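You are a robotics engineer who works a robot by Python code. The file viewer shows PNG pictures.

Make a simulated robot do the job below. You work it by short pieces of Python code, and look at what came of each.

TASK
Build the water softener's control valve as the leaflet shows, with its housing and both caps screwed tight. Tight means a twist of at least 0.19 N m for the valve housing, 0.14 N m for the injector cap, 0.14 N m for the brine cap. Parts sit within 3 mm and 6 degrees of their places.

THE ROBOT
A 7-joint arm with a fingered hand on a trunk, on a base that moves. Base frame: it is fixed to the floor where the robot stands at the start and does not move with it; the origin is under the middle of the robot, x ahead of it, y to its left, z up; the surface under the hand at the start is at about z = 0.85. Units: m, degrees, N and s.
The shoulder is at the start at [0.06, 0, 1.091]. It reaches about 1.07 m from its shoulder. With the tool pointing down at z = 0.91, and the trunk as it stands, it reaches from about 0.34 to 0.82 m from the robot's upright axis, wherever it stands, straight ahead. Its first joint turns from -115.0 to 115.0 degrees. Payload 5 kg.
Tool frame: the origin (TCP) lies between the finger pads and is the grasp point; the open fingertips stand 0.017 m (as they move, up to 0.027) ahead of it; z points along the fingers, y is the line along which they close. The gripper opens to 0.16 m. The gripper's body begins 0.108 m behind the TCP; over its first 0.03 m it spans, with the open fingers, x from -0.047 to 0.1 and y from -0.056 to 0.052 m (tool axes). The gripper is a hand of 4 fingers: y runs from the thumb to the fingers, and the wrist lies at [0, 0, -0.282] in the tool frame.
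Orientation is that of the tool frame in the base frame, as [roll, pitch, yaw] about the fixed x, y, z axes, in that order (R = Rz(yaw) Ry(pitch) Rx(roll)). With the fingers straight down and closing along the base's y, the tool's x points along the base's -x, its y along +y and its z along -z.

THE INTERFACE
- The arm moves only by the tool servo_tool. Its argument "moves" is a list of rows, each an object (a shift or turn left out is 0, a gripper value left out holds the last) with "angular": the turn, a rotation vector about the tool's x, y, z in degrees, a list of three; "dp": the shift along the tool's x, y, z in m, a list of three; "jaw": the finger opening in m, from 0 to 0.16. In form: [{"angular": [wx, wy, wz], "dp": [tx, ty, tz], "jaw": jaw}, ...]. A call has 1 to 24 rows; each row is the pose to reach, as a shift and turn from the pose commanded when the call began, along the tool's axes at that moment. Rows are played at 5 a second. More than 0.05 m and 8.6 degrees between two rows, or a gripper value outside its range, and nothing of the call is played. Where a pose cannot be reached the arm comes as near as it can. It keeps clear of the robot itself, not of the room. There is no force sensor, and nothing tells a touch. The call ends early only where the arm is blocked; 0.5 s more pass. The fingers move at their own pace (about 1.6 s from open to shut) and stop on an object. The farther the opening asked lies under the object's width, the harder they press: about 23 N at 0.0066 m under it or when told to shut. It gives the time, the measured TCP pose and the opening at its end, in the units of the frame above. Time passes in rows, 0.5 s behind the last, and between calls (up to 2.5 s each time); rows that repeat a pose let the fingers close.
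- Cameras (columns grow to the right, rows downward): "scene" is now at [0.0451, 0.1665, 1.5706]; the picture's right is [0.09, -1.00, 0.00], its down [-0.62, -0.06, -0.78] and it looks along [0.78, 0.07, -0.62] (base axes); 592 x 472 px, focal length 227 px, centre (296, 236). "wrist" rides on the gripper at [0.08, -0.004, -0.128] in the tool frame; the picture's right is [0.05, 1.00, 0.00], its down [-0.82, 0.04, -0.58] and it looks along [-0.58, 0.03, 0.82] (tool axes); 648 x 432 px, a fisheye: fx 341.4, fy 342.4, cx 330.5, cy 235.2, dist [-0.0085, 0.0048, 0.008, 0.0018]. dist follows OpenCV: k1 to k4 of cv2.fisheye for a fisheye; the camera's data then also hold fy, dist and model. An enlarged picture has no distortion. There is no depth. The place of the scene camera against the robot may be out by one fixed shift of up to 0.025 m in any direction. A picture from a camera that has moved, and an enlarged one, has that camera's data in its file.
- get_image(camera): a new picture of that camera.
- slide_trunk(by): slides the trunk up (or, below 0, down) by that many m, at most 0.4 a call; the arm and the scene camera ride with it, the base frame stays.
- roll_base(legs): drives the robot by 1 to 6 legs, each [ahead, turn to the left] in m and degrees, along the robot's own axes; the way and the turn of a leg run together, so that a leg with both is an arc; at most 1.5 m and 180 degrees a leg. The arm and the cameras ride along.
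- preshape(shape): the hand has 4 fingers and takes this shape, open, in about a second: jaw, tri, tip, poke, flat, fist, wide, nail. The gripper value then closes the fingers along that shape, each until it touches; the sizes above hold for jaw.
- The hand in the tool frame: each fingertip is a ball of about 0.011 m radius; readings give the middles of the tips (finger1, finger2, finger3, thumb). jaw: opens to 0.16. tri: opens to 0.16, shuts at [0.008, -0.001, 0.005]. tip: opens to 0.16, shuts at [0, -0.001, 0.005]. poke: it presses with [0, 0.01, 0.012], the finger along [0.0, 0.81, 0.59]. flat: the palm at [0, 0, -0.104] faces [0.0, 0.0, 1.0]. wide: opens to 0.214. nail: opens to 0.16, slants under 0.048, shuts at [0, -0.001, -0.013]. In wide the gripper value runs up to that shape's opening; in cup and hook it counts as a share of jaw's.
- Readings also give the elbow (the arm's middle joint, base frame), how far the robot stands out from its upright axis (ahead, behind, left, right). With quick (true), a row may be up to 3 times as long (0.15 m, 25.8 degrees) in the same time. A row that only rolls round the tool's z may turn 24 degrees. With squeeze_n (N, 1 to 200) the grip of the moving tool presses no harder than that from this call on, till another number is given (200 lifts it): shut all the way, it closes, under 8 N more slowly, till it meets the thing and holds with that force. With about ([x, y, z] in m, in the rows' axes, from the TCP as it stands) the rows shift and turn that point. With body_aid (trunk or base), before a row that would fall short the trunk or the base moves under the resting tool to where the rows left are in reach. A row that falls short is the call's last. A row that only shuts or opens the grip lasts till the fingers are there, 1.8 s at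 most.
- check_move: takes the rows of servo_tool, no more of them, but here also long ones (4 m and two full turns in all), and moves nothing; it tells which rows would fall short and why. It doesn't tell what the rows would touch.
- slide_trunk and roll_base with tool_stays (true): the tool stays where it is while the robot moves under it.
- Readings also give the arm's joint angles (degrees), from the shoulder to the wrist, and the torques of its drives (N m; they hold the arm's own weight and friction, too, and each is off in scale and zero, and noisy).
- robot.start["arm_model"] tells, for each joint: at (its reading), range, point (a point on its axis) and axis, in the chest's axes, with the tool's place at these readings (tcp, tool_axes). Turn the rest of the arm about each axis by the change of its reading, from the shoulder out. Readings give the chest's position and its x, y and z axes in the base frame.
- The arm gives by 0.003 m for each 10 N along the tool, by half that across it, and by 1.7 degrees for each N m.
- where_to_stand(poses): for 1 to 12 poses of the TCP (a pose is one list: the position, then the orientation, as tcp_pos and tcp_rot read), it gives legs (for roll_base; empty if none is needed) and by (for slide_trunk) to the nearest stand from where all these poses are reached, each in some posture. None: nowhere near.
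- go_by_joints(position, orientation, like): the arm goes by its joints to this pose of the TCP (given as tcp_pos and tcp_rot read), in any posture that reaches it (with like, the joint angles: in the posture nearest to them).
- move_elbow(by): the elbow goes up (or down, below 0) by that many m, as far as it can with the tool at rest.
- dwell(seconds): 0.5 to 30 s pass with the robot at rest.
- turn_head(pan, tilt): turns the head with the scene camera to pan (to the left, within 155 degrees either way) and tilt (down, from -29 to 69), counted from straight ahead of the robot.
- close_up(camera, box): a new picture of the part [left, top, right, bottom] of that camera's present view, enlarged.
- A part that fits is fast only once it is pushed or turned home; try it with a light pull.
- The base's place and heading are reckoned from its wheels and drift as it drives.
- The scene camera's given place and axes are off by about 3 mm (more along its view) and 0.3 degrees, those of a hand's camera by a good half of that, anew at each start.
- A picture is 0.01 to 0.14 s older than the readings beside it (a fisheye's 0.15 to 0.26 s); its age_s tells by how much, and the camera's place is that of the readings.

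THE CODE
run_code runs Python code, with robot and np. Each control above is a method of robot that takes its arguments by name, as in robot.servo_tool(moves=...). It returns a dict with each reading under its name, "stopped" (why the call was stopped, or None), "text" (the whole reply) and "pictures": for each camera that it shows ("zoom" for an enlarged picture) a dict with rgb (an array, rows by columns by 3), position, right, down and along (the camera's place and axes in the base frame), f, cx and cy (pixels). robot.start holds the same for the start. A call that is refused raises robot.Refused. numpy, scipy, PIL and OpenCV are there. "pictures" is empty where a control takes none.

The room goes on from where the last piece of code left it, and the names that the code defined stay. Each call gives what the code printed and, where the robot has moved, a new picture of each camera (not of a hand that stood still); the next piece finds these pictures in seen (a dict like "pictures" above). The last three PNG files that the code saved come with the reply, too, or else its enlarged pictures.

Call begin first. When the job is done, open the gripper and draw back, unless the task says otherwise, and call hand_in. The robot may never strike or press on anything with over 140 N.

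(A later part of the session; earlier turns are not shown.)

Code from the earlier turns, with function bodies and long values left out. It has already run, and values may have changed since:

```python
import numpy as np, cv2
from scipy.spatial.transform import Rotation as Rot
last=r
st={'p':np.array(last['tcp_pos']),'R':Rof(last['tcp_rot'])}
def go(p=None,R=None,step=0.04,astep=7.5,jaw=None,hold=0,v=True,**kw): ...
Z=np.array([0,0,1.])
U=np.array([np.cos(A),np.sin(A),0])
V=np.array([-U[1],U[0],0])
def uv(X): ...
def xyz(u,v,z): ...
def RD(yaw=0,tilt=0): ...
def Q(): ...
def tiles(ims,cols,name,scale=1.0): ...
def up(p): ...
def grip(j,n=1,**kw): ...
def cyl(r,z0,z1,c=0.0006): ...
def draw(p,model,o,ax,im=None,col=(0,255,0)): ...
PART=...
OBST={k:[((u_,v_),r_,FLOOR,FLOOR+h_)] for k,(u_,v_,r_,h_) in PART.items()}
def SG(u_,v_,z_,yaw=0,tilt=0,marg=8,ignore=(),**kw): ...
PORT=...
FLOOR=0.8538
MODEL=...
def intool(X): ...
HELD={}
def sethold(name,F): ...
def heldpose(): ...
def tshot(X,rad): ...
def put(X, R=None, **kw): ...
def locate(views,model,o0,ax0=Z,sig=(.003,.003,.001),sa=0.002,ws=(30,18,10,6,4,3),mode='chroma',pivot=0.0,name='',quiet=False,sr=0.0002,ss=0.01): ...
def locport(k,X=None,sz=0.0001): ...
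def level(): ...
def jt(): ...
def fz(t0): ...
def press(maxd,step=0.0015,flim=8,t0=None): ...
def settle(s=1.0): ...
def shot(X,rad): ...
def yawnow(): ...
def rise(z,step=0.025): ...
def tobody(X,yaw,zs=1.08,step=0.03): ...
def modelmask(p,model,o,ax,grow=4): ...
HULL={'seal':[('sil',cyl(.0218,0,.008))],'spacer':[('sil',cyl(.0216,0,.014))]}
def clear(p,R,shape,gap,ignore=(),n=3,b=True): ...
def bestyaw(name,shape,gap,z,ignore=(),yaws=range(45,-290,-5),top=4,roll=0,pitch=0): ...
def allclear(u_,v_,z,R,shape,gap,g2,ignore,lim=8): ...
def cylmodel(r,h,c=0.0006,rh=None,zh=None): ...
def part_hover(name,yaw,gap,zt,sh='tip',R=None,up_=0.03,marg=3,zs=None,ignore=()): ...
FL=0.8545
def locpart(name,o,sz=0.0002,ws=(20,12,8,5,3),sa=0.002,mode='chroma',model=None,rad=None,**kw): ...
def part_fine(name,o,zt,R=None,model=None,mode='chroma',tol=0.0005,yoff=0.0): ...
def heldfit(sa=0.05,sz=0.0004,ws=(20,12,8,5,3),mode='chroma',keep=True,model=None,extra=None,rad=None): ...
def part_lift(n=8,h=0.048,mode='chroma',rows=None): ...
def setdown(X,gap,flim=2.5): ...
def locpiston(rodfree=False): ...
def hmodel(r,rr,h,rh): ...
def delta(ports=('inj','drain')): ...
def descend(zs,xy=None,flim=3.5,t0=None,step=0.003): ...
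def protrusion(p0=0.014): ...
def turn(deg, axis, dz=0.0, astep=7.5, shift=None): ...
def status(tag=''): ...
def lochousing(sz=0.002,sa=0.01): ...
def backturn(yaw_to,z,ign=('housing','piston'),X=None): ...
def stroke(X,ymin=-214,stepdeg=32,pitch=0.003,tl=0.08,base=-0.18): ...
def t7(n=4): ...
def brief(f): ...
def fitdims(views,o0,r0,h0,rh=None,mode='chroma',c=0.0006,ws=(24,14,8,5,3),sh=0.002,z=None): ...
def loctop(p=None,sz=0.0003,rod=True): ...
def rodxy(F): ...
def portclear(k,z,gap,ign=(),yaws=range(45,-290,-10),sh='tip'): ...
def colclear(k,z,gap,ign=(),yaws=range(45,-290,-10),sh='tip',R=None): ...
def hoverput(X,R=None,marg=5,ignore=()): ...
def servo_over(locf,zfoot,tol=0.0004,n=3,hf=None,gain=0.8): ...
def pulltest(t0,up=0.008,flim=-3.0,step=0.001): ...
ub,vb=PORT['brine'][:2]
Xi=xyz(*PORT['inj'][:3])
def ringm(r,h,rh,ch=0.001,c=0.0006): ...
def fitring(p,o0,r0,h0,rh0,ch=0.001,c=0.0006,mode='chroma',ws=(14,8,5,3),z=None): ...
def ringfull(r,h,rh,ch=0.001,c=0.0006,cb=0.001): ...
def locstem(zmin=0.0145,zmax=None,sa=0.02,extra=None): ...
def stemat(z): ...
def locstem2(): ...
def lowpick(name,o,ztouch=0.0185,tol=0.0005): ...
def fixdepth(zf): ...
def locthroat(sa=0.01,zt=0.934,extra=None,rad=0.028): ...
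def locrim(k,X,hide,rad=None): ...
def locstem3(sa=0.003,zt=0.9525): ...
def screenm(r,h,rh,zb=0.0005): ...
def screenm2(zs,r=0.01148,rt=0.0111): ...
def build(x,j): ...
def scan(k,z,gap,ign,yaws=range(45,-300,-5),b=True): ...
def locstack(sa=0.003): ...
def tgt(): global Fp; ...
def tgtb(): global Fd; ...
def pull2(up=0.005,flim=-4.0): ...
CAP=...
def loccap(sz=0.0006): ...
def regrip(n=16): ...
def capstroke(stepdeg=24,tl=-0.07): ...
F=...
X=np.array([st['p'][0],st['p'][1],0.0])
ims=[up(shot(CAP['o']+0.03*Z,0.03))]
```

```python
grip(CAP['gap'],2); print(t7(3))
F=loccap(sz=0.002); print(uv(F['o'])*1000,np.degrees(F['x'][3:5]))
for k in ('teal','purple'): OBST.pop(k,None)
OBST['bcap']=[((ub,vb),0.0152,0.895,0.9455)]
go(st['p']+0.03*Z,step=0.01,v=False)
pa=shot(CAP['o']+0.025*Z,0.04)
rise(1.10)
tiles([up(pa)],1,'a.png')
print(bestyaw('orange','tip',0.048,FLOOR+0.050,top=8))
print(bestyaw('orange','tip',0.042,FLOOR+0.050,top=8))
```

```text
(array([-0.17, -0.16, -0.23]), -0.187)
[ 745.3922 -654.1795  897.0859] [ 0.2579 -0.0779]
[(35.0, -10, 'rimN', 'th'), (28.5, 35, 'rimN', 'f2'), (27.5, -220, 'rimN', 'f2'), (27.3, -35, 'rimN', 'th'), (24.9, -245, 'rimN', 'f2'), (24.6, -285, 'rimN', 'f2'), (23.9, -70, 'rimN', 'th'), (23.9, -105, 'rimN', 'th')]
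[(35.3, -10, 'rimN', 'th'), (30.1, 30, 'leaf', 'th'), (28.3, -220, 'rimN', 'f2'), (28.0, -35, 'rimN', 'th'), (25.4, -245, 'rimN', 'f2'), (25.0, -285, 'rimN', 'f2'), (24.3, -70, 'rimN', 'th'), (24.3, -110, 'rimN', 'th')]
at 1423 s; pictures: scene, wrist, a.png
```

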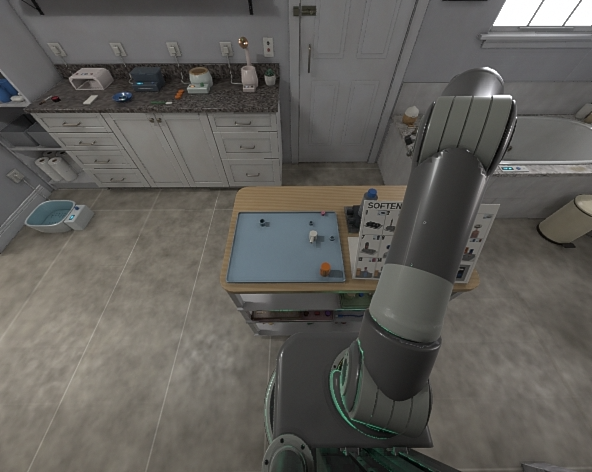

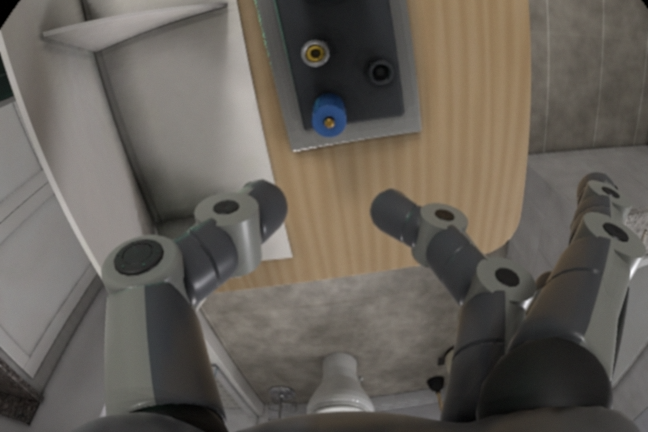

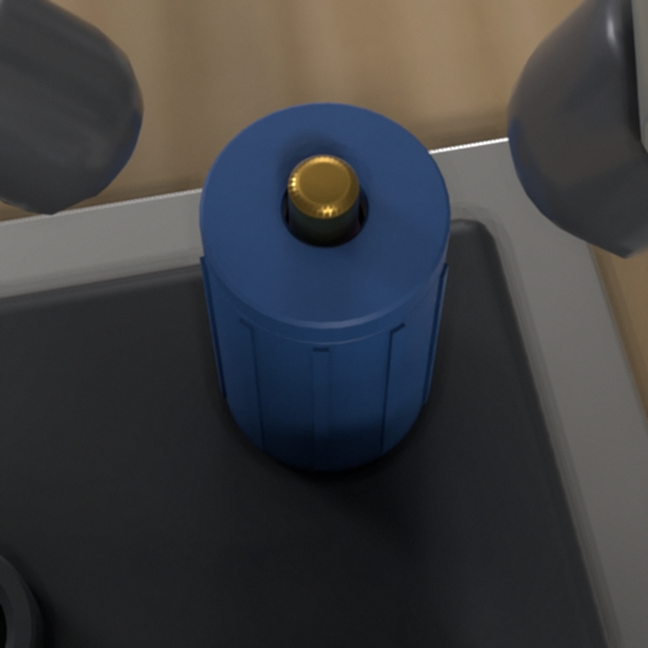

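```python
ou,ov=PART['orange'][:2]
for zz in (0.904,0.95,1.0,1.1): print(clear(xyz(ou,ov,zz),RD(-70),'tip',0.16,ignore=('orange','rimN'),n=2))
part_hover('orange',-70,0.048,0.050,up_=0.03,zs=1.10)
p=shot(xyz(ou,ov,FL+0.026),0.042)
F=fitdims(p,xyz(ou,ov,FL),0.0171,0.0524,ws=(30,20,12,8,5,3))
tiles(F['vis'],1,'a.png'); status()
```

```text
[(22.3, 'barb', 'f3b'), (24.5, 'elbow', 'f3')]
[(56.4, 'barb', 'f2'), (64.0, 'elbow', 'f3b')]
[(90.1, 'leaf', 'f3'), (102.6, 'barb', 'f2')]
[(99.6, 'leaf', 'f3b'), (200.3, 'barb', 'f2')]
q [-16.0, 17.6, -10.8, 136.2, -0.8, 30.9, -28.1] elbow [ 0.293  -0.3304  1.5464]
uv [ 506.3  -331.83  854.5 ] r h rh [17.03 53.53  1.  ] sd [0.06 0.04 0.04 0.18 1.  ] inl 0.87 n 270
 yaw -70 z 933.8 err [ 0.2  2.1 -1.3] [ 0.  -0.1 -0.1] T [ -2.27 -17.6   -1.44  -9.65   0.14   0.37  -0.14] gap 0.0474
at 1431 s; pictures: scene, wrist, a.png
```

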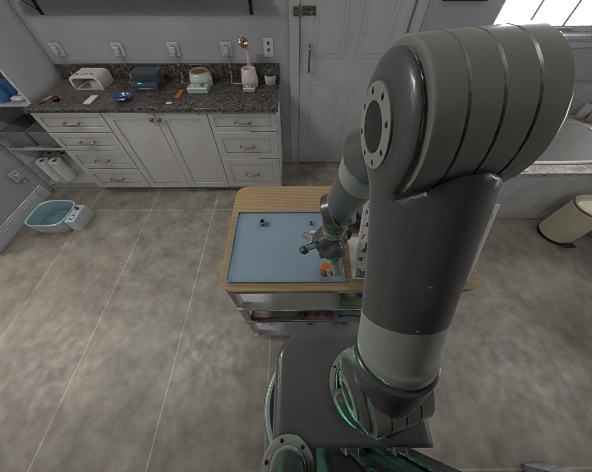

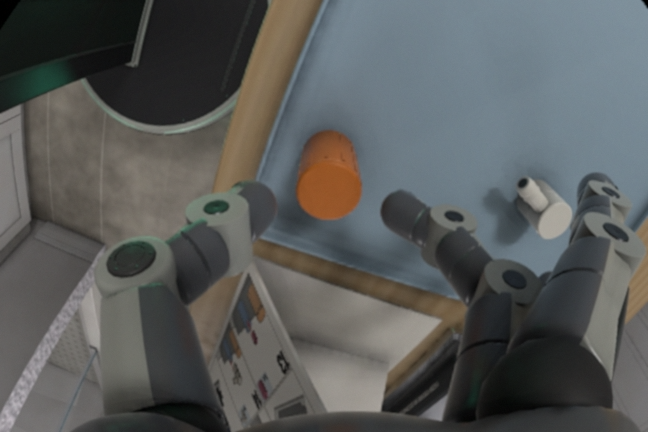

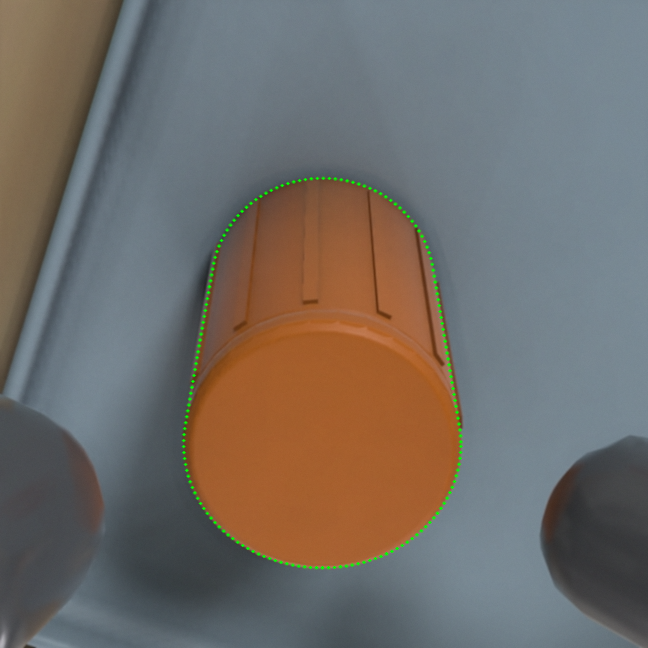

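```python
MODEL['orange']=F['model']; HULL['orange']=[('sil',cyl(0.0177,-0.0003,0.054))]
PART['orange']=(ou,ov,0.01703,0.0535)
F=part_fine('orange',F['o'],0.0505)
e=intool(F['o']); print(e*1000)
if abs(e[0])<0.0008:
    F=part_lift(10,0.056); status()
```

```text
orange o [ 506.64 -332.41  854.46] tilt [-0.05  0.03] dr -0.01 s -0.000 sd [0.05 0.1  0.19 0.06 0.08] inl 0.83 n 283
[-0.6636  0.1247 -0.    ]
orange o [ 506.92 -331.99  854.46] tilt [-0.06  0.02] dr 0.00 s 0.000 sd [0.05 0.1  0.19 0.06 0.08] inl 0.86 n 284
[ 0.1595  0.4278 -0.    ]
gap 0.0474 [[29.6, 124.9, -15.3], [0.0, 33.9, 6.0], [-29.6, 125.4, -14.4], [-0.4, -36.4, 3.9]]
[ 0.1595  0.4278 50.5356]
gap 0.0309 [[30.9, 93.7, 4.4], [0.1, 23.4, 6.3], [-30.0, 95.0, 4.1], [0.6, -26.8, 4.6]]
orange o [ 506.56 -332.85  908.68] tilt [0.29 1.14] dr 0.11 s 0.005 sd [0.11 0.25 0.37 0.13 0.23] inl 0.88 n 201
  in hand tilt [0.97 0.66] foot [-0.52 -0.2  50.32]
 yaw -70 z 959.0 err [-1.   2.8 -1.6] [-0.2  0.  -0.1] T [ -2.08 -16.93  -1.16 -11.05   0.13   0.32  -0.2 ] gap 0.0309
at 1439 s; pictures: scene, wrist, a.png, b.png
```

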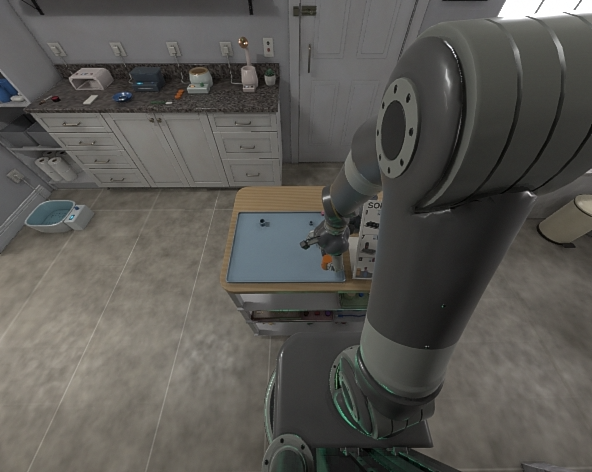

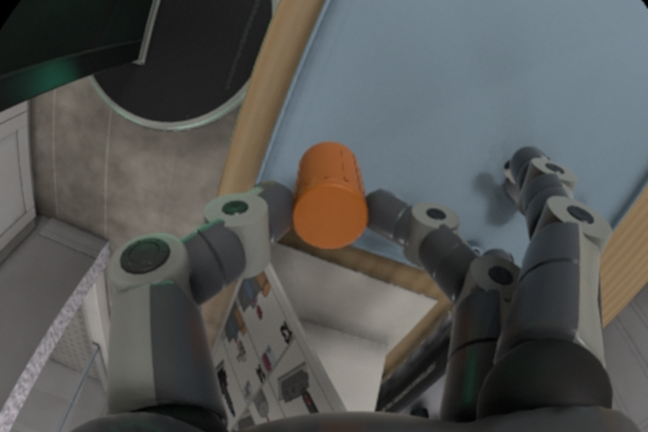

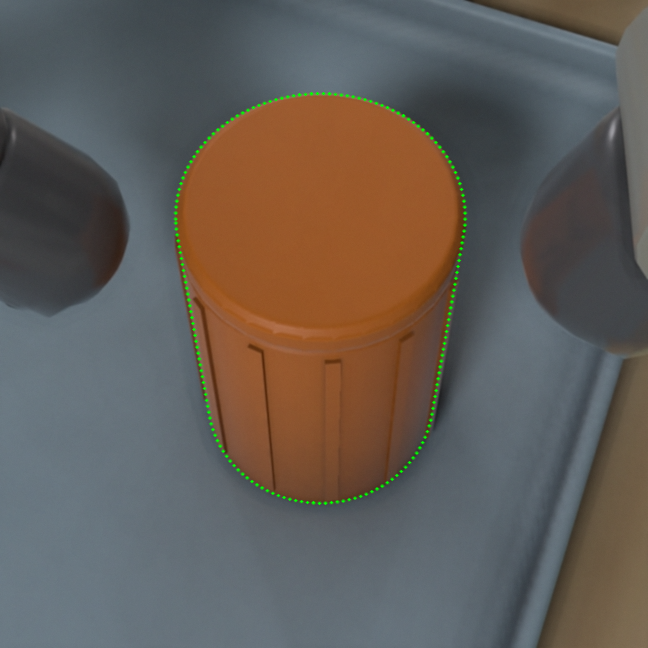

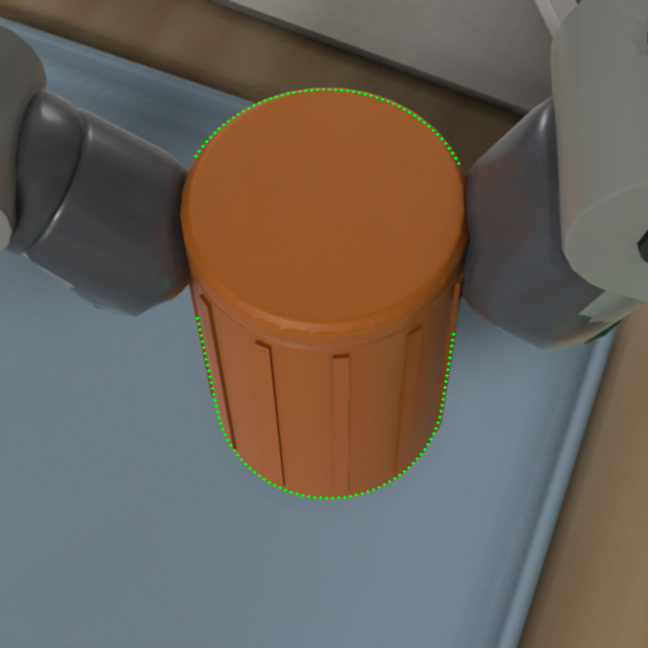

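```python
fixdepth(0.0505)
SG(0.62,-0.30,1.03,-70,v=False)
tobody(Xi,-80,zs=1.13)
hoverput(np.array([Xi[0],Xi[1],0.995]))
Fh=heldfit(sz=0.0002); fixdepth(0.0505)
SCR={'o':np.array([Xi[0]+0.001,Xi[1]-0.0005,0.907])}
def locscreen(ws=(16,10,6,4,3)):
    p=tshot(SCR['o']+0.017*Z,0.03)
    F=locate(p,MODEL['screen'],SCR['o'],sig=(0.002,0.002,0.0002),sa=0.002,pivot=0.02,name='screen',mode='gray',ws=ws)
    SCR['o']=F['o']; return F
Fd=locport('drain')
ID=xyz(*PORT['inj'][:3])-xyz(*PORT['drain'][:3])
SCR['o'][:2]=(Fd['o']+ID)[:2]; print('from drain',uv(SCR['o'])*1000)
Fs=locscreen(ws=(8,5,3))
tiles([Fs['vis'][0],Fd['vis'][0],Fh['vis'][0]],3,'a.png',0.7); status(); Q()
```

```text
orange o [ 742.62 -593.67  995.03] tilt [ 0.14 -1.19] dr 0.03 s 0.001 sd [0.06 0.15 0.2  0.11 0.21] inl 0.79 n 204
  in hand tilt [-0.23  0.59] foot [-0.15 -0.14 50.48]
drain o [ 799.97 -626.33  902.68] tilt [-0.01  0.04] dr 0.06 s 0.007 sd [0.04 0.05 0.1  0.11 0.11] inl 0.76 n 221
from drain [ 745.2492 -596.4146  907.    ]
screen o [ 744.48 -595.51  907.02] tilt [ 0.08 -0.13] dr 0.02 s -0.004 sd [0.03 0.09 0.2  0.08 0.08] inl 0.63 n 300
 yaw -80 z 1045.5 err [-1.   2.5 -1.2] [-0.3 -0.1  0.1] T [ -2.18 -29.92  -3.44 -16.09   0.17   0.39  -0.2 ] gap 0.0309
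q [10.5, 39.3, -16.6, 78.8, -8.3, 75.0, -60.2] elbow [ 0.4107 -0.4234  1.466 ]
at 1447 s; pictures: scene, wrist, a.png
```

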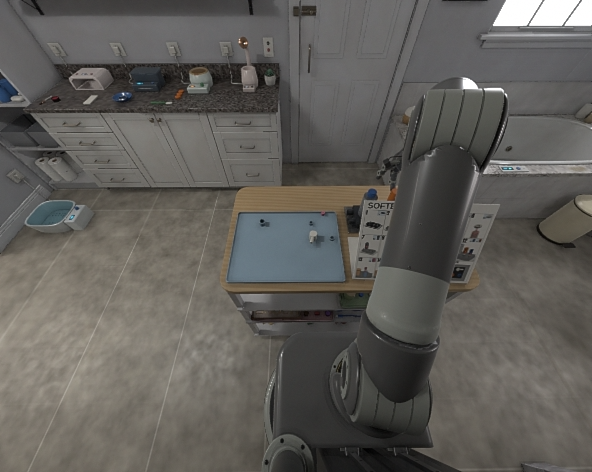

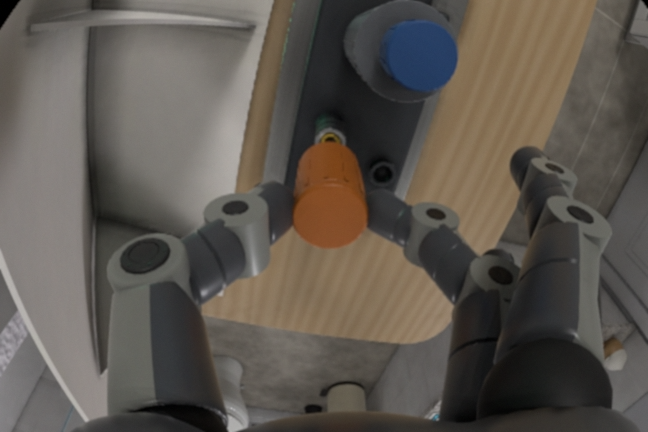

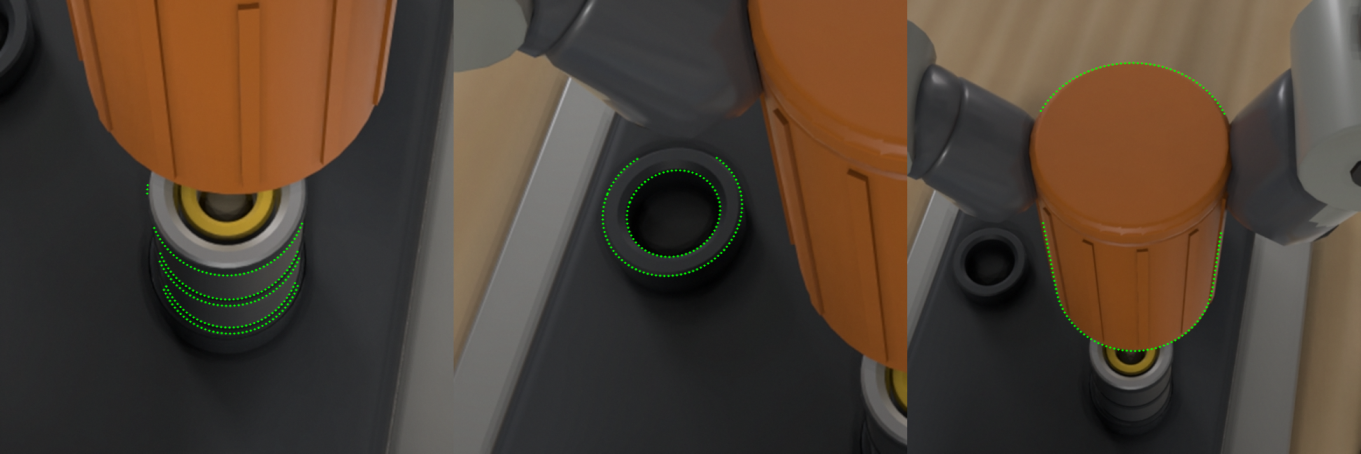

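```python
Xm=0.5*(SCR['o']+Fd['o']+ID)
put(np.array([Xm[0],Xm[1],0.962]),level(),step=0.012,v=False)
Fh=heldfit(sz=0.0002); fixdepth(0.0505)
Fd=locport('drain',Fd['o']); print('from drain',uv(Fd['o']+ID)*1000)
Fs=locscreen(ws=(10,6,4,3))
Xp=np.array([*(0.5*(Fs['o']+Fd['o']+ID))[:2],Xi[2]])
Fp=locrim('inj',Xp,[(0.0107,0.907,0.9415)],rad=0.02)
p=shot(Xp,0.02); im=np.clip(up(p).astype(float)*2.6,0,255).astype(np.uint8)
print('cap',uv(heldpose()[0])*1000)
tiles([np.clip(Fs['vis'][0]*1.5,0,255).astype(np.uint8),np.clip(Fp['vis'][0]*2.2,0,255).astype(np.uint8),im],3,'a.png',0.7); status()
```

```text
orange o [ 744.71 -596.69  962.11] tilt [-0.15  1.66] dr 0.29 s 0.012 sd [0.07 0.16 0.2  0.11 0.24] inl 0.78 n 203
  in hand tilt [1.43 0.74] foot [-0.84 -0.41 50.39]
drain o [ 799.93 -627.19  902.68] tilt [-0.  0.] dr 0.17 s -0.003 sd [0.05 0.08 0.1  0.11 0.11] inl 0.93 n 126
from drain [ 745.2108 -597.2673  906.9672]
screen o [ 744.24 -596.24  907.  ] tilt [-0.07  0.06] dr 0.00 s -0.000 sd [0.03 0.09 0.2  0.07 0.05] inl 0.89 n 306
inj o [ 744.81 -596.32  906.96] tilt [0.   0.01] dr -0.04 s -0.005 sd [0.03 0.06 0.1  0.11 0.11] inl 0.98 n 107
cap [ 744.7232 -596.7387  962.0001]
 yaw -80 z 1012.5 err [-1.1  3.2 -1.1] [-0.1  0.4 -0. ] T [ -2.27 -30.14  -3.84 -15.88   0.19   0.41  -0.19] gap 0.0309
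at 1449 s; pictures: scene, wrist, a.png
```

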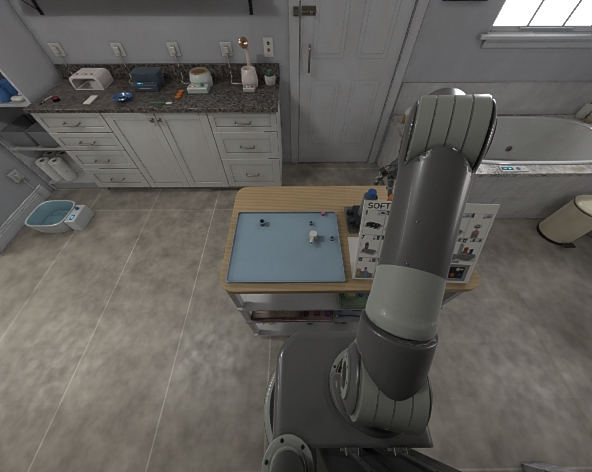

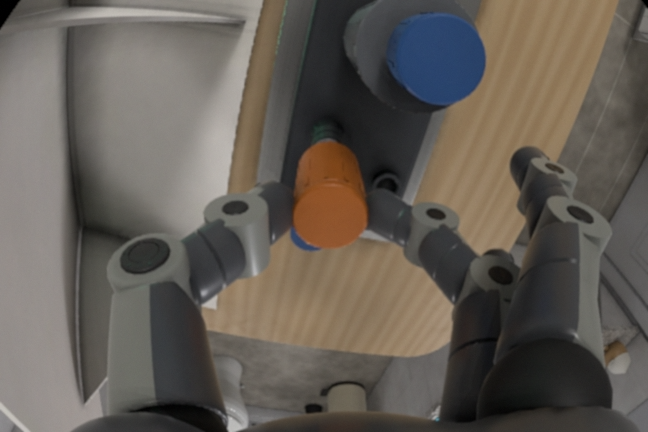

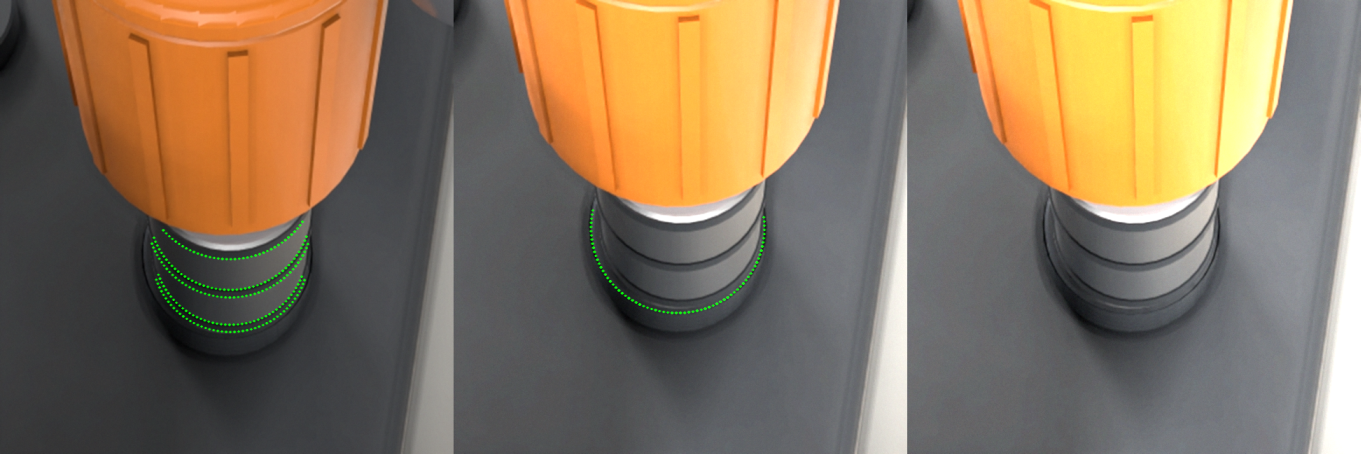

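```python
r_,h_=0.01703,0.05353
OARC=[('circ',[(r_-0.0002,0.0002)],{'arc':(0.3,1)}),('circ',[(r_-0.0003,h_-0.0002)],{'arc':(-1,-0.35)})]
def capfit(model=None,sa=0.03):
    o,ax=heldpose()
    p=shot(o+0.027*ax,0.04)
    F=locate(p,model or OARC,o,ax,sig=(0.001,0.001,0.0001),sa=sa,pivot=0.045,name='cap',ws=(12,8,5,3),sr=0.00002,ss=0.0003)
    sethold(HELD['name'],F); print('  in hand tilt',np.round(np.degrees((st['R'].T@F['ax'])[:2]),2),'foot',np.round(intool(F['o'])*1000,2))
    return F
Fh=capfit()
Fh2=locate(shot(heldpose()[0]+0.027*Z,0.04),MODEL['orange'],*heldpose(),sig=(0.001,0.001,0.0001),sa=0.03,pivot=0.045,name='cap sil',ws=(8,5,3),sr=0.00001,ss=0.0002)
tiles([Fh['vis'][0],Fh2['vis'][0]],2,'a.png')
```

```text
cap o [ 744.78 -595.88  962.  ] tilt [-0.13 -0.47] dr -0.01 s 0.000 sd [0.06 0.1  0.1  0.14 0.14] inl 0.75 n 154
  in hand tilt [-0.67  0.38] foot [-0.06 -0.21 50.5 ]
cap sil o [ 744.82 -595.97  962.03] tilt [-0.03 -0.2 ] dr 0.00 s 0.000 sd [0.05 0.1  0.1  0.1  0.13] inl 0.78 n 210
at 1449 s; pictures: a.png
```

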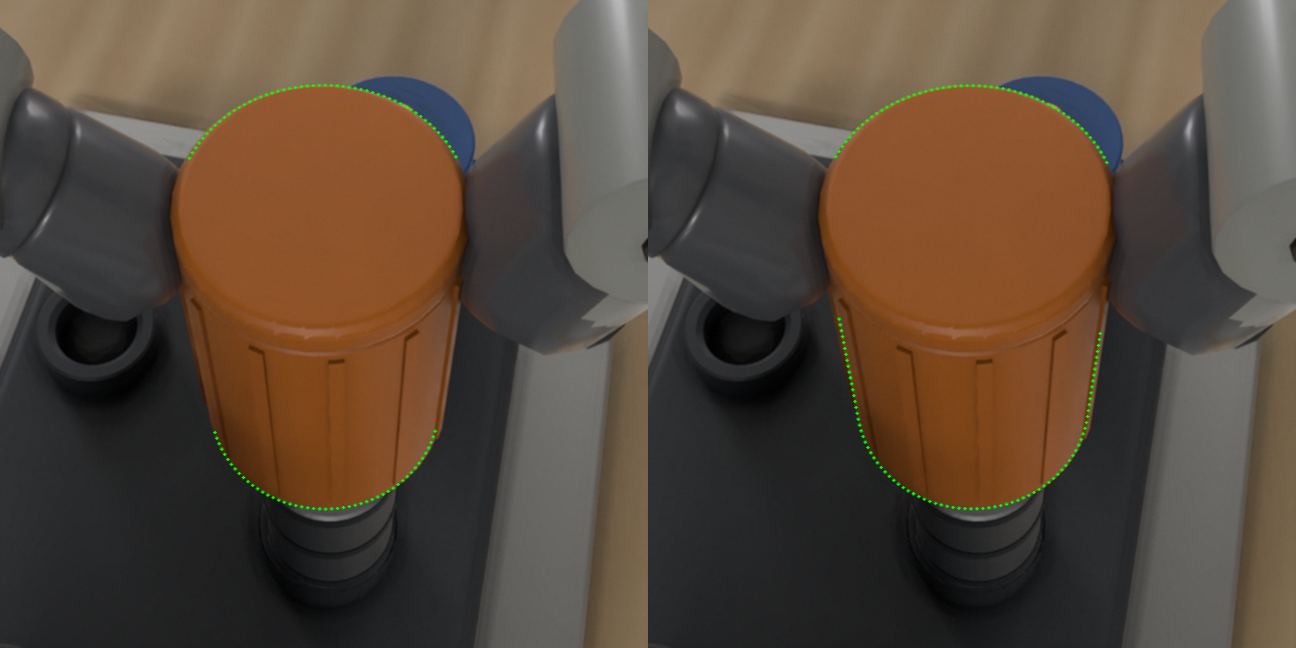

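```python
sethold('orange',Fh2)
HS2=[(0.0107,0.907,0.9415)]
put(np.array([Fp['o'][0],Fp['o'][1],0.945])-0.0002*U,step=0.008,v=False)
def tgt():
    global Fp
    Fp=locrim('inj',Fp['o'],HS2,rad=0.02); return Fp
Fx=servo_over(tgt,None,tol=0.0005,gain=0.7)
v0=Fx['vis'][0]
settle(); t0=jt()
d=press(0.010,step=0.002,flim=2.5,t0=t0)
if fz(t0)<2.5:
    d=press(0.009,step=0.003,flim=2.5,t0=t0)
    Fx=servo_over(tgt,None,tol=0.0005,gain=0.7,n=2)
print(heldpose()[0]); tiles([np.clip(v0*2.0,0,255).astype(np.uint8),np.clip(Fx['vis'][0]*2.0,0,255).astype(np.uint8)],2,'a.png',0.8); status()
```

```text
inj o [ 744.85 -596.36  906.96] tilt [ 0. -0.] dr 0.03 s 0.003 sd [0.04 0.08 0.1  0.11 0.11] inl 0.62 n 90
  e [ 0.24 -0.04]
down 2.0  zerr -0.1  F -0.3 gap 0.0309
down 4.0  zerr 0.0  F 0.0 gap 0.0309
down 6.0  zerr -1.5  F -1.5 gap 0.0309
down 8.0  zerr 0.3  F -0.1 gap 0.0309
down 10.0  zerr -1.4  F 0.2 gap 0.0309
down 3.0  zerr -0.8  F -0.6 gap 0.0309
down 6.0  zerr -0.9  F -0.5 gap 0.0309
down 9.0  zerr -1.1  F -0.8 gap 0.0309
inj o [ 745.83 -596.33  906.96] tilt [0. 0.] dr -0.00 s -0.000 sd [0.17 0.17 0.1  0.11 0.11] inl 0.41 n 27
  e [ 1.22 -0.01]
inj o [ 746.43 -596.37  906.96] tilt [ 0. -0.] dr 0.00 s 0.000 sd [0.13 0.18 0.1  0.11 0.11] inl 0.38 n 29
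  e [ 0.97 -0.04]
[ 0.9544 -0.0389  0.926 ]
 yaw -80 z 976.5 err [-0.9  2.5 -1.5] [ 0.   0.3 -0. ] T [ -2.3  -31.29  -3.69 -15.74   0.18   0.38  -0.21] gap 0.0309
at 1458 s; pictures: scene, wrist, a.png
```

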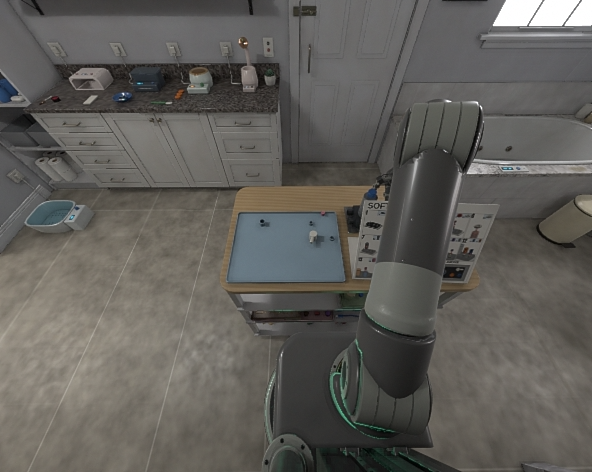

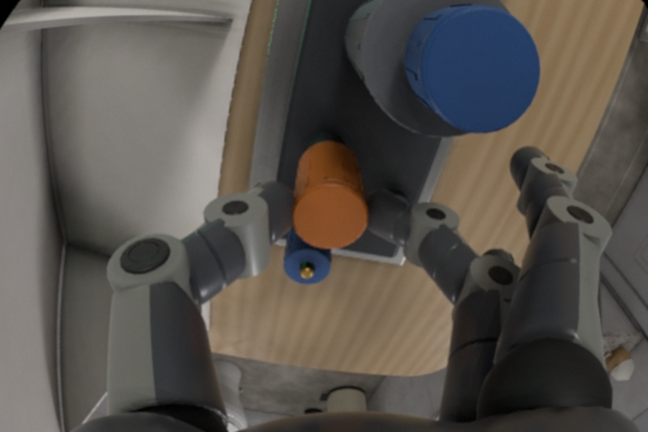

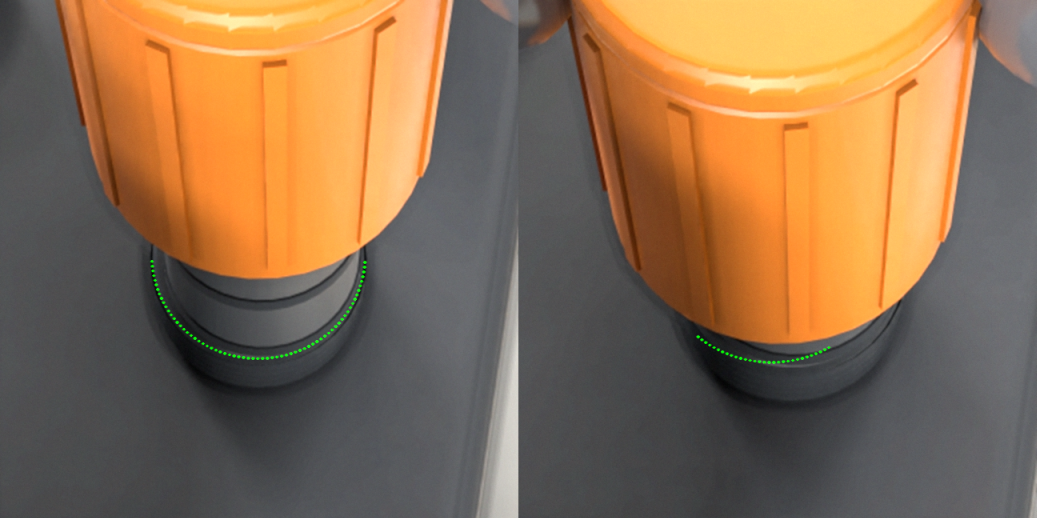

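```python
Xg=xyz(0.7447,-0.5963,0.926)
put(Xg,v=False)
p=shot(xyz(0.7447,-0.5963,0.903),0.02)
pp=dict(p); pp['rgb']=np.clip(p['rgb'].astype(float)*2.6,0,255).astype(np.uint8)
m=[('circ',[(0.0124,0.0)],{'arc':(0.3,1)}),('circ',[(0.0129,-0.012)],{'arc':(0.3,1)})]
v0=draw(pp,m,xyz(0.7447,-0.5963,0.90696),Z)
# blue cap as a reference
ob=xyz(0.7447+0.0003,-0.5963-0.0588,0.8965)
p2=tshot(ob+0.04*Z,0.03)
p2['mask']=p2['mask']|modelmask(p2,[('sil',cyl(0.0052,0.0485,0.06))],ob,Z,8)
Fb=locate(p2,[MODEL['bcap'][0]],ob,sig=(0.002,0.002,0.0001),sa=0.002,pivot=0.045,name='bcap',ws=(20,12,8,5,3),sr=0.0001,ss=0.001)
tiles([v0,Fb['vis'][0]],2,'a.png'); status()
```

```text
bcap o [ 744.69 -656.12  896.53] tilt [0.01 0.03] dr 0.26 s 0.000 sd [0.03 0.1  0.1  0.09 0.11] inl 0.80 n 173
 yaw -80 z 976.5 err [-0.6  2.3 -1.3] [ 0.   0.3 -0. ] T [ -1.88 -31.05  -3.84 -14.99   0.1    0.37  -0.12] gap 0.0309
at 1460 s; pictures: scene, wrist, a.png
```

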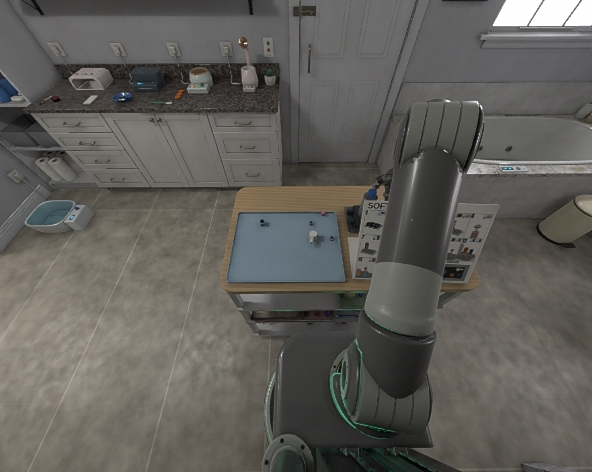

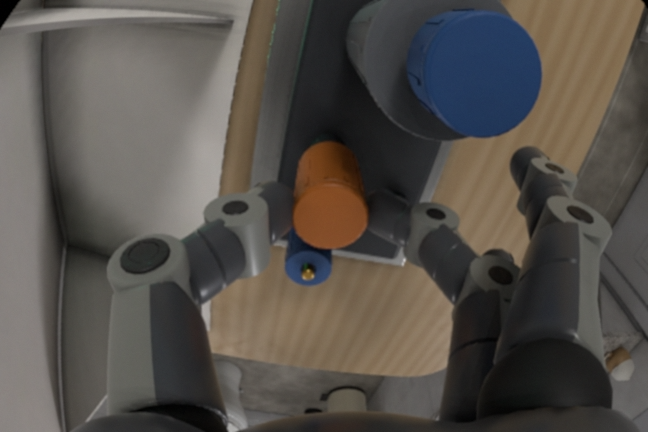

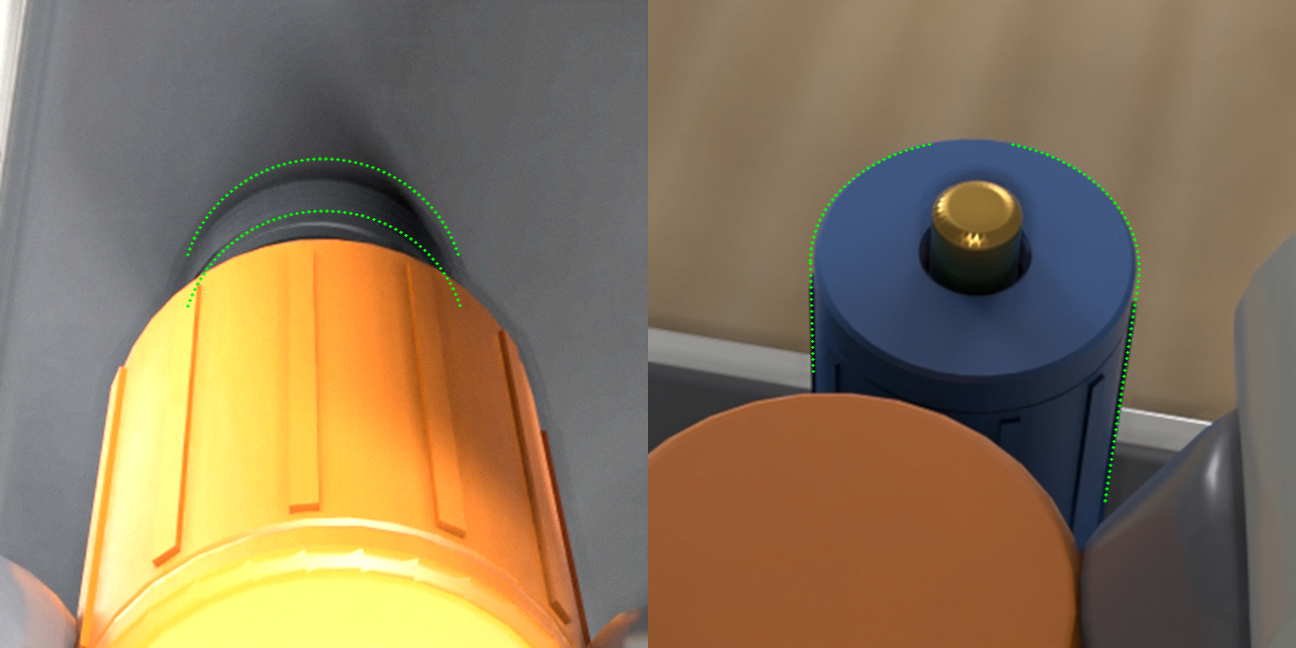

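```python
BI=xyz(*PORT['inj'][:3])-xyz(*PORT['brine'][:3]); BI[2]=0
def tgtc():
    global Fb
    ob=Fb['o'].copy(); ob[2]=0.8965
    p2=tshot(ob+0.04*Z,0.03)
    p2['mask']=p2['mask']|modelmask(p2,[('sil',cyl(0.0052,0.0485,0.06))],ob,Z,8)
    Fb=locate(p2,[MODEL['bcap'][0]],ob,sig=(0.002,0.002,0.0001),sa=0.002,pivot=0.045,name='bcap',ws=(20,12,8,5,3),sr=0.0001,ss=0.001)
    F=dict(Fb); F['o']=Fb['o']+BI; return F
go(st['p']+0.8*np.r_[(Fb['o']+BI-heldpose()[0])[:2],0],v=False)
settle(); t0=jt()
d=press(0.015,step=0.003,flim=2.5,t0=t0)
Fh=capfit(MODEL['orange'])
Fx=servo_over(tgtc,None,tol=0.0005,gain=0.7,n=2)
tiles([Fx['vis'][0],Fh['vis'][0]],2,'a.png',0.8); print(heldpose()[0]); status()
```

```text
down 3.0  zerr -1.3  F 0.9 gap 0.0309
down 6.0  zerr 0.3  F 0.5 gap 0.0309
down 9.0  zerr -1.1  F 0.4 gap 0.0309
down 12.0  zerr 0.4  F 0.7 gap 0.0309
down 15.0  zerr -1.6  F -0.2 gap 0.0309
cap o [ 744.29 -596.84  911.03] tilt [ 0.33 -1.08] dr 0.01 s 0.000 sd [0.05 0.09 0.1  0.09 0.13] inl 0.82 n 211
  in hand tilt [-1.35  0.73] foot [ 0.15 -0.31 50.44]
bcap o [ 744.62 -655.22  896.52] tilt [-0.09  0.01] dr 0.23 s 0.000 sd [0.03 0.11 0.1  0.07 0.11] inl 0.81 n 201
  e [0.05 0.42]
[ 0.9532 -0.0404  0.911 ]
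 yaw -80 z 961.5 err [ 0.4  2.3 -1.4] [ 0.   0.3 -0. ] T [ -2.14 -31.13  -3.82 -15.36   0.1    0.4   -0.2 ] gap 0.0309
at 1465 s; pictures: scene, wrist, a.png
```

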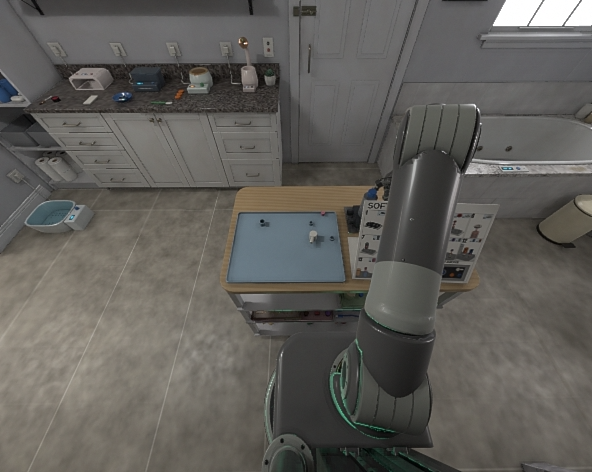

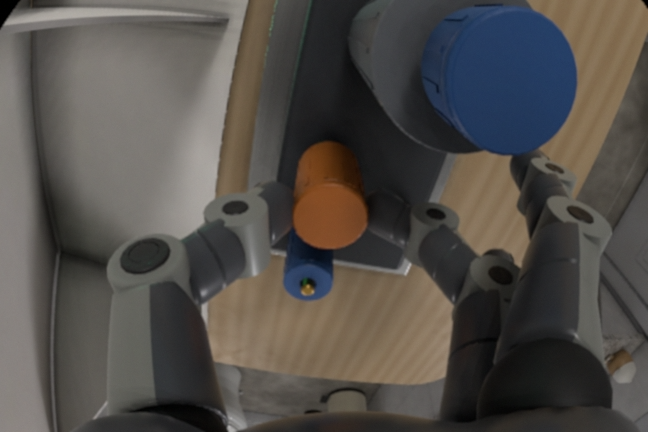

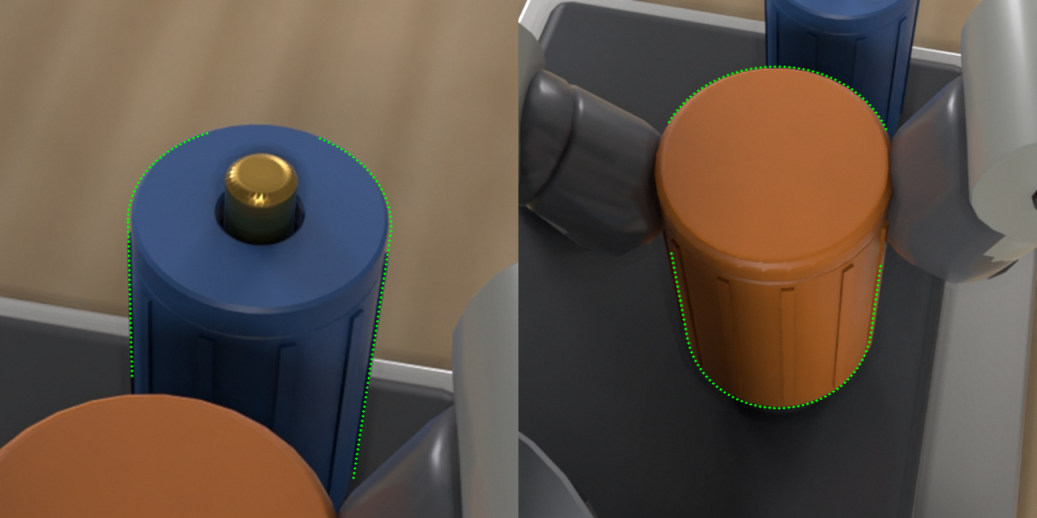

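```python
o,ax=heldpose()
w=np.cross(ax,Z)*0.7
Rl=Rot.from_rotvec(w).as_matrix()@st['R']
put(o+0.0002*V,Rl,v=False)
settle(); t0=jt()
d=press(0.015,step=0.0015,flim=3.0,t0=t0)
print(heldpose()[0]); status()
h0=dict(HELD); Fh=capfit(MODEL['orange']); tiles(Fh['vis'],1,'a.png')
```

```text
down 1.5  zerr 0.3  F -0.1 gap 0.0309
down 3.0  zerr 0.5  F 0.2 gap 0.0309
down 4.5  zerr 0.6  F 0.4 gap 0.0309
down 6.0  zerr -0.2  F -0.1 gap 0.0309
down 7.5  zerr -1.3  F -0.2 gap 0.0309
down 9.0  zerr -1.2  F -2.1 gap 0.0308
down 10.5  zerr -0.1  F 0.3 gap 0.0308
down 12.0  zerr 1.6  F 3.5 gap 0.0307
[ 0.9531 -0.0402  0.899 ]
 yaw -80 z 949.5 err [0.  1.3 1.6] [ 0.  -0.1 -0. ] T [ -1.78 -28.8   -3.34 -14.03   0.19   0.04  -0.11] gap 0.0307
cap o [ 743.96 -595.76  899.08] tilt [ 0.39 -1.94] dr 0.01 s 0.000 sd [0.05 0.1  0.1  0.1  0.14] inl 0.83 n 213
  in hand tilt [-2.99  0.74] foot [ 1.07 -0.49 50.37]
at 1472 s; pictures: scene, wrist, a.png
```

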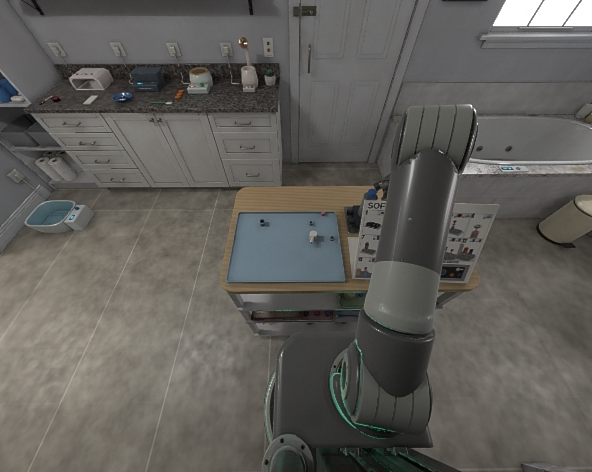

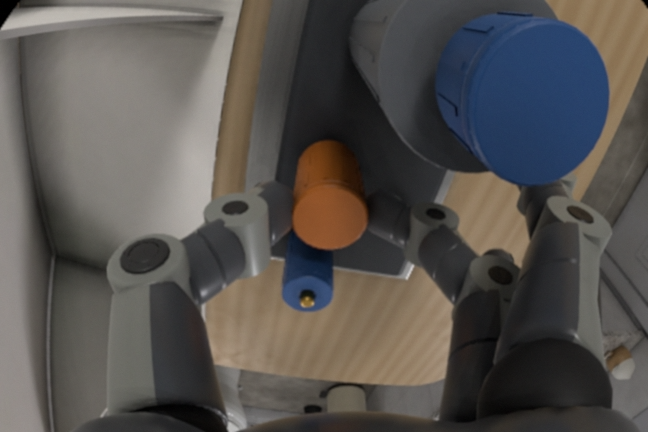

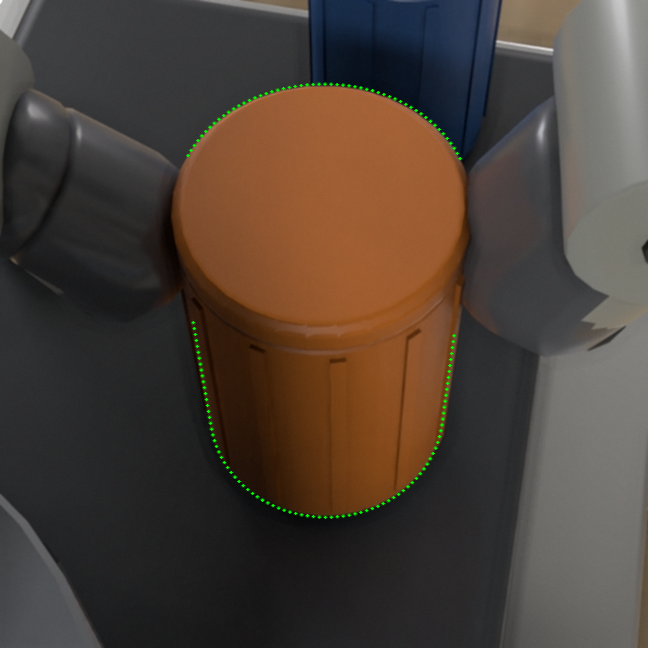

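```python
o,ax=heldpose()
sh=-(ax-Z*ax[2])*0.045*0.85
go(st['p']+sh+0.0005*Z,v=False); print(fz(t0))
HELD['o']=intool(o); HELD['ax']=st['R'].T@Z
Fh=capfit(MODEL['orange']); tiles(Fh['vis'],1,'a.png'); status()
```

```text
3.730022574940545
cap o [ 743.68 -594.75  899.15] tilt [ 0.53 -2.27] dr 0.01 s 0.000 sd [0.05 0.1  0.1  0.1  0.14] inl 0.82 n 213
  in hand tilt [-3.34  0.81] foot [ 0.81 -0.56 50.8 ]
 yaw -80 z 950.0 err [0.3 0.1 1.1] [-0.  -0.2 -0. ] T [ -2.88 -28.74  -2.56 -13.46   0.36   0.28  -0.24] gap 0.0307
at 1473 s; pictures: scene, wrist, a.png
```

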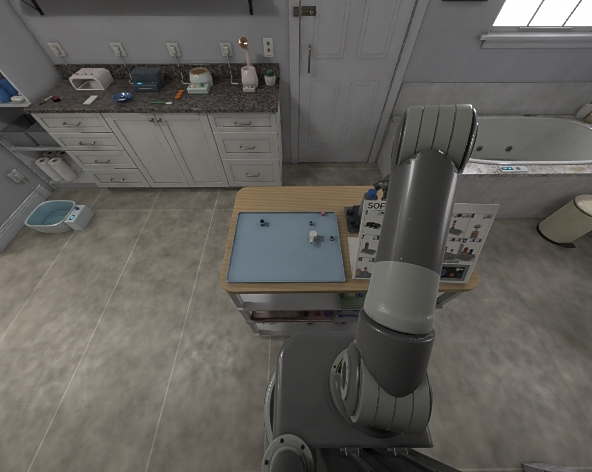

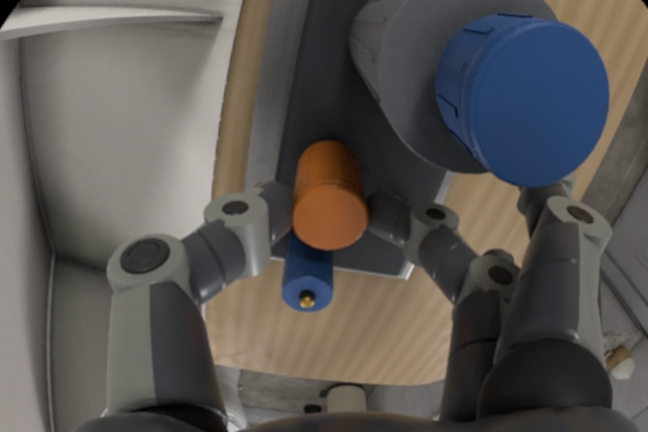

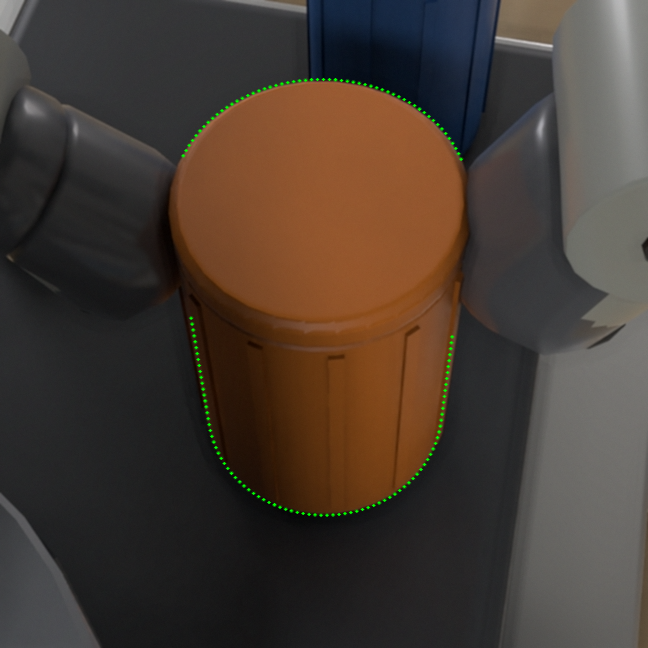

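```python
o,ax=heldpose()
sh=-(ax-Z*ax[2])*0.045*0.7
go(st['p']+sh,v=False); print(fz(t0), uv(sh)*1000)
HELD['o']=intool(o); HELD['ax']=st['R'].T@(Z+ax)/2
Fh=capfit(MODEL['orange']); status()
Fx=tgtc(); print('port by blue cap',uv(Fx['o'])*1000,'tcp',uv(st['p'])*1000)
tiles([Fh['vis'][0],Fx['vis'][0]],2,'a.png')
```

```text
5.670220758835804 [-0.2893  1.2497 -0.    ]
cap o [ 743.49 -593.68  899.19] tilt [ 0.63 -2.27] dr 0.01 s 0.000 sd [0.05 0.1  0.1  0.1  0.13] inl 0.80 n 217
  in hand tilt [-3.35  0.92] foot [ 0.62 -0.49 50.77]
 yaw -80 z 950.0 err [ 0.3 -1.   1.1] [-0.1 -0.3 -0. ] T [ -3.48 -28.06  -1.63 -12.01   0.45   0.92  -0.17] gap 0.0308
bcap o [ 743.76 -650.98  896.5 ] tilt [0.1  0.01] dr 0.10 s 0.000 sd [0.03 0.11 0.1  0.06 0.11] inl 0.87 n 208
port by blue cap [ 743.4768 -592.1767  896.4998] tcp [ 743.3175 -593.4188  949.9637]
at 1475 s; pictures: scene, wrist, a.png
```

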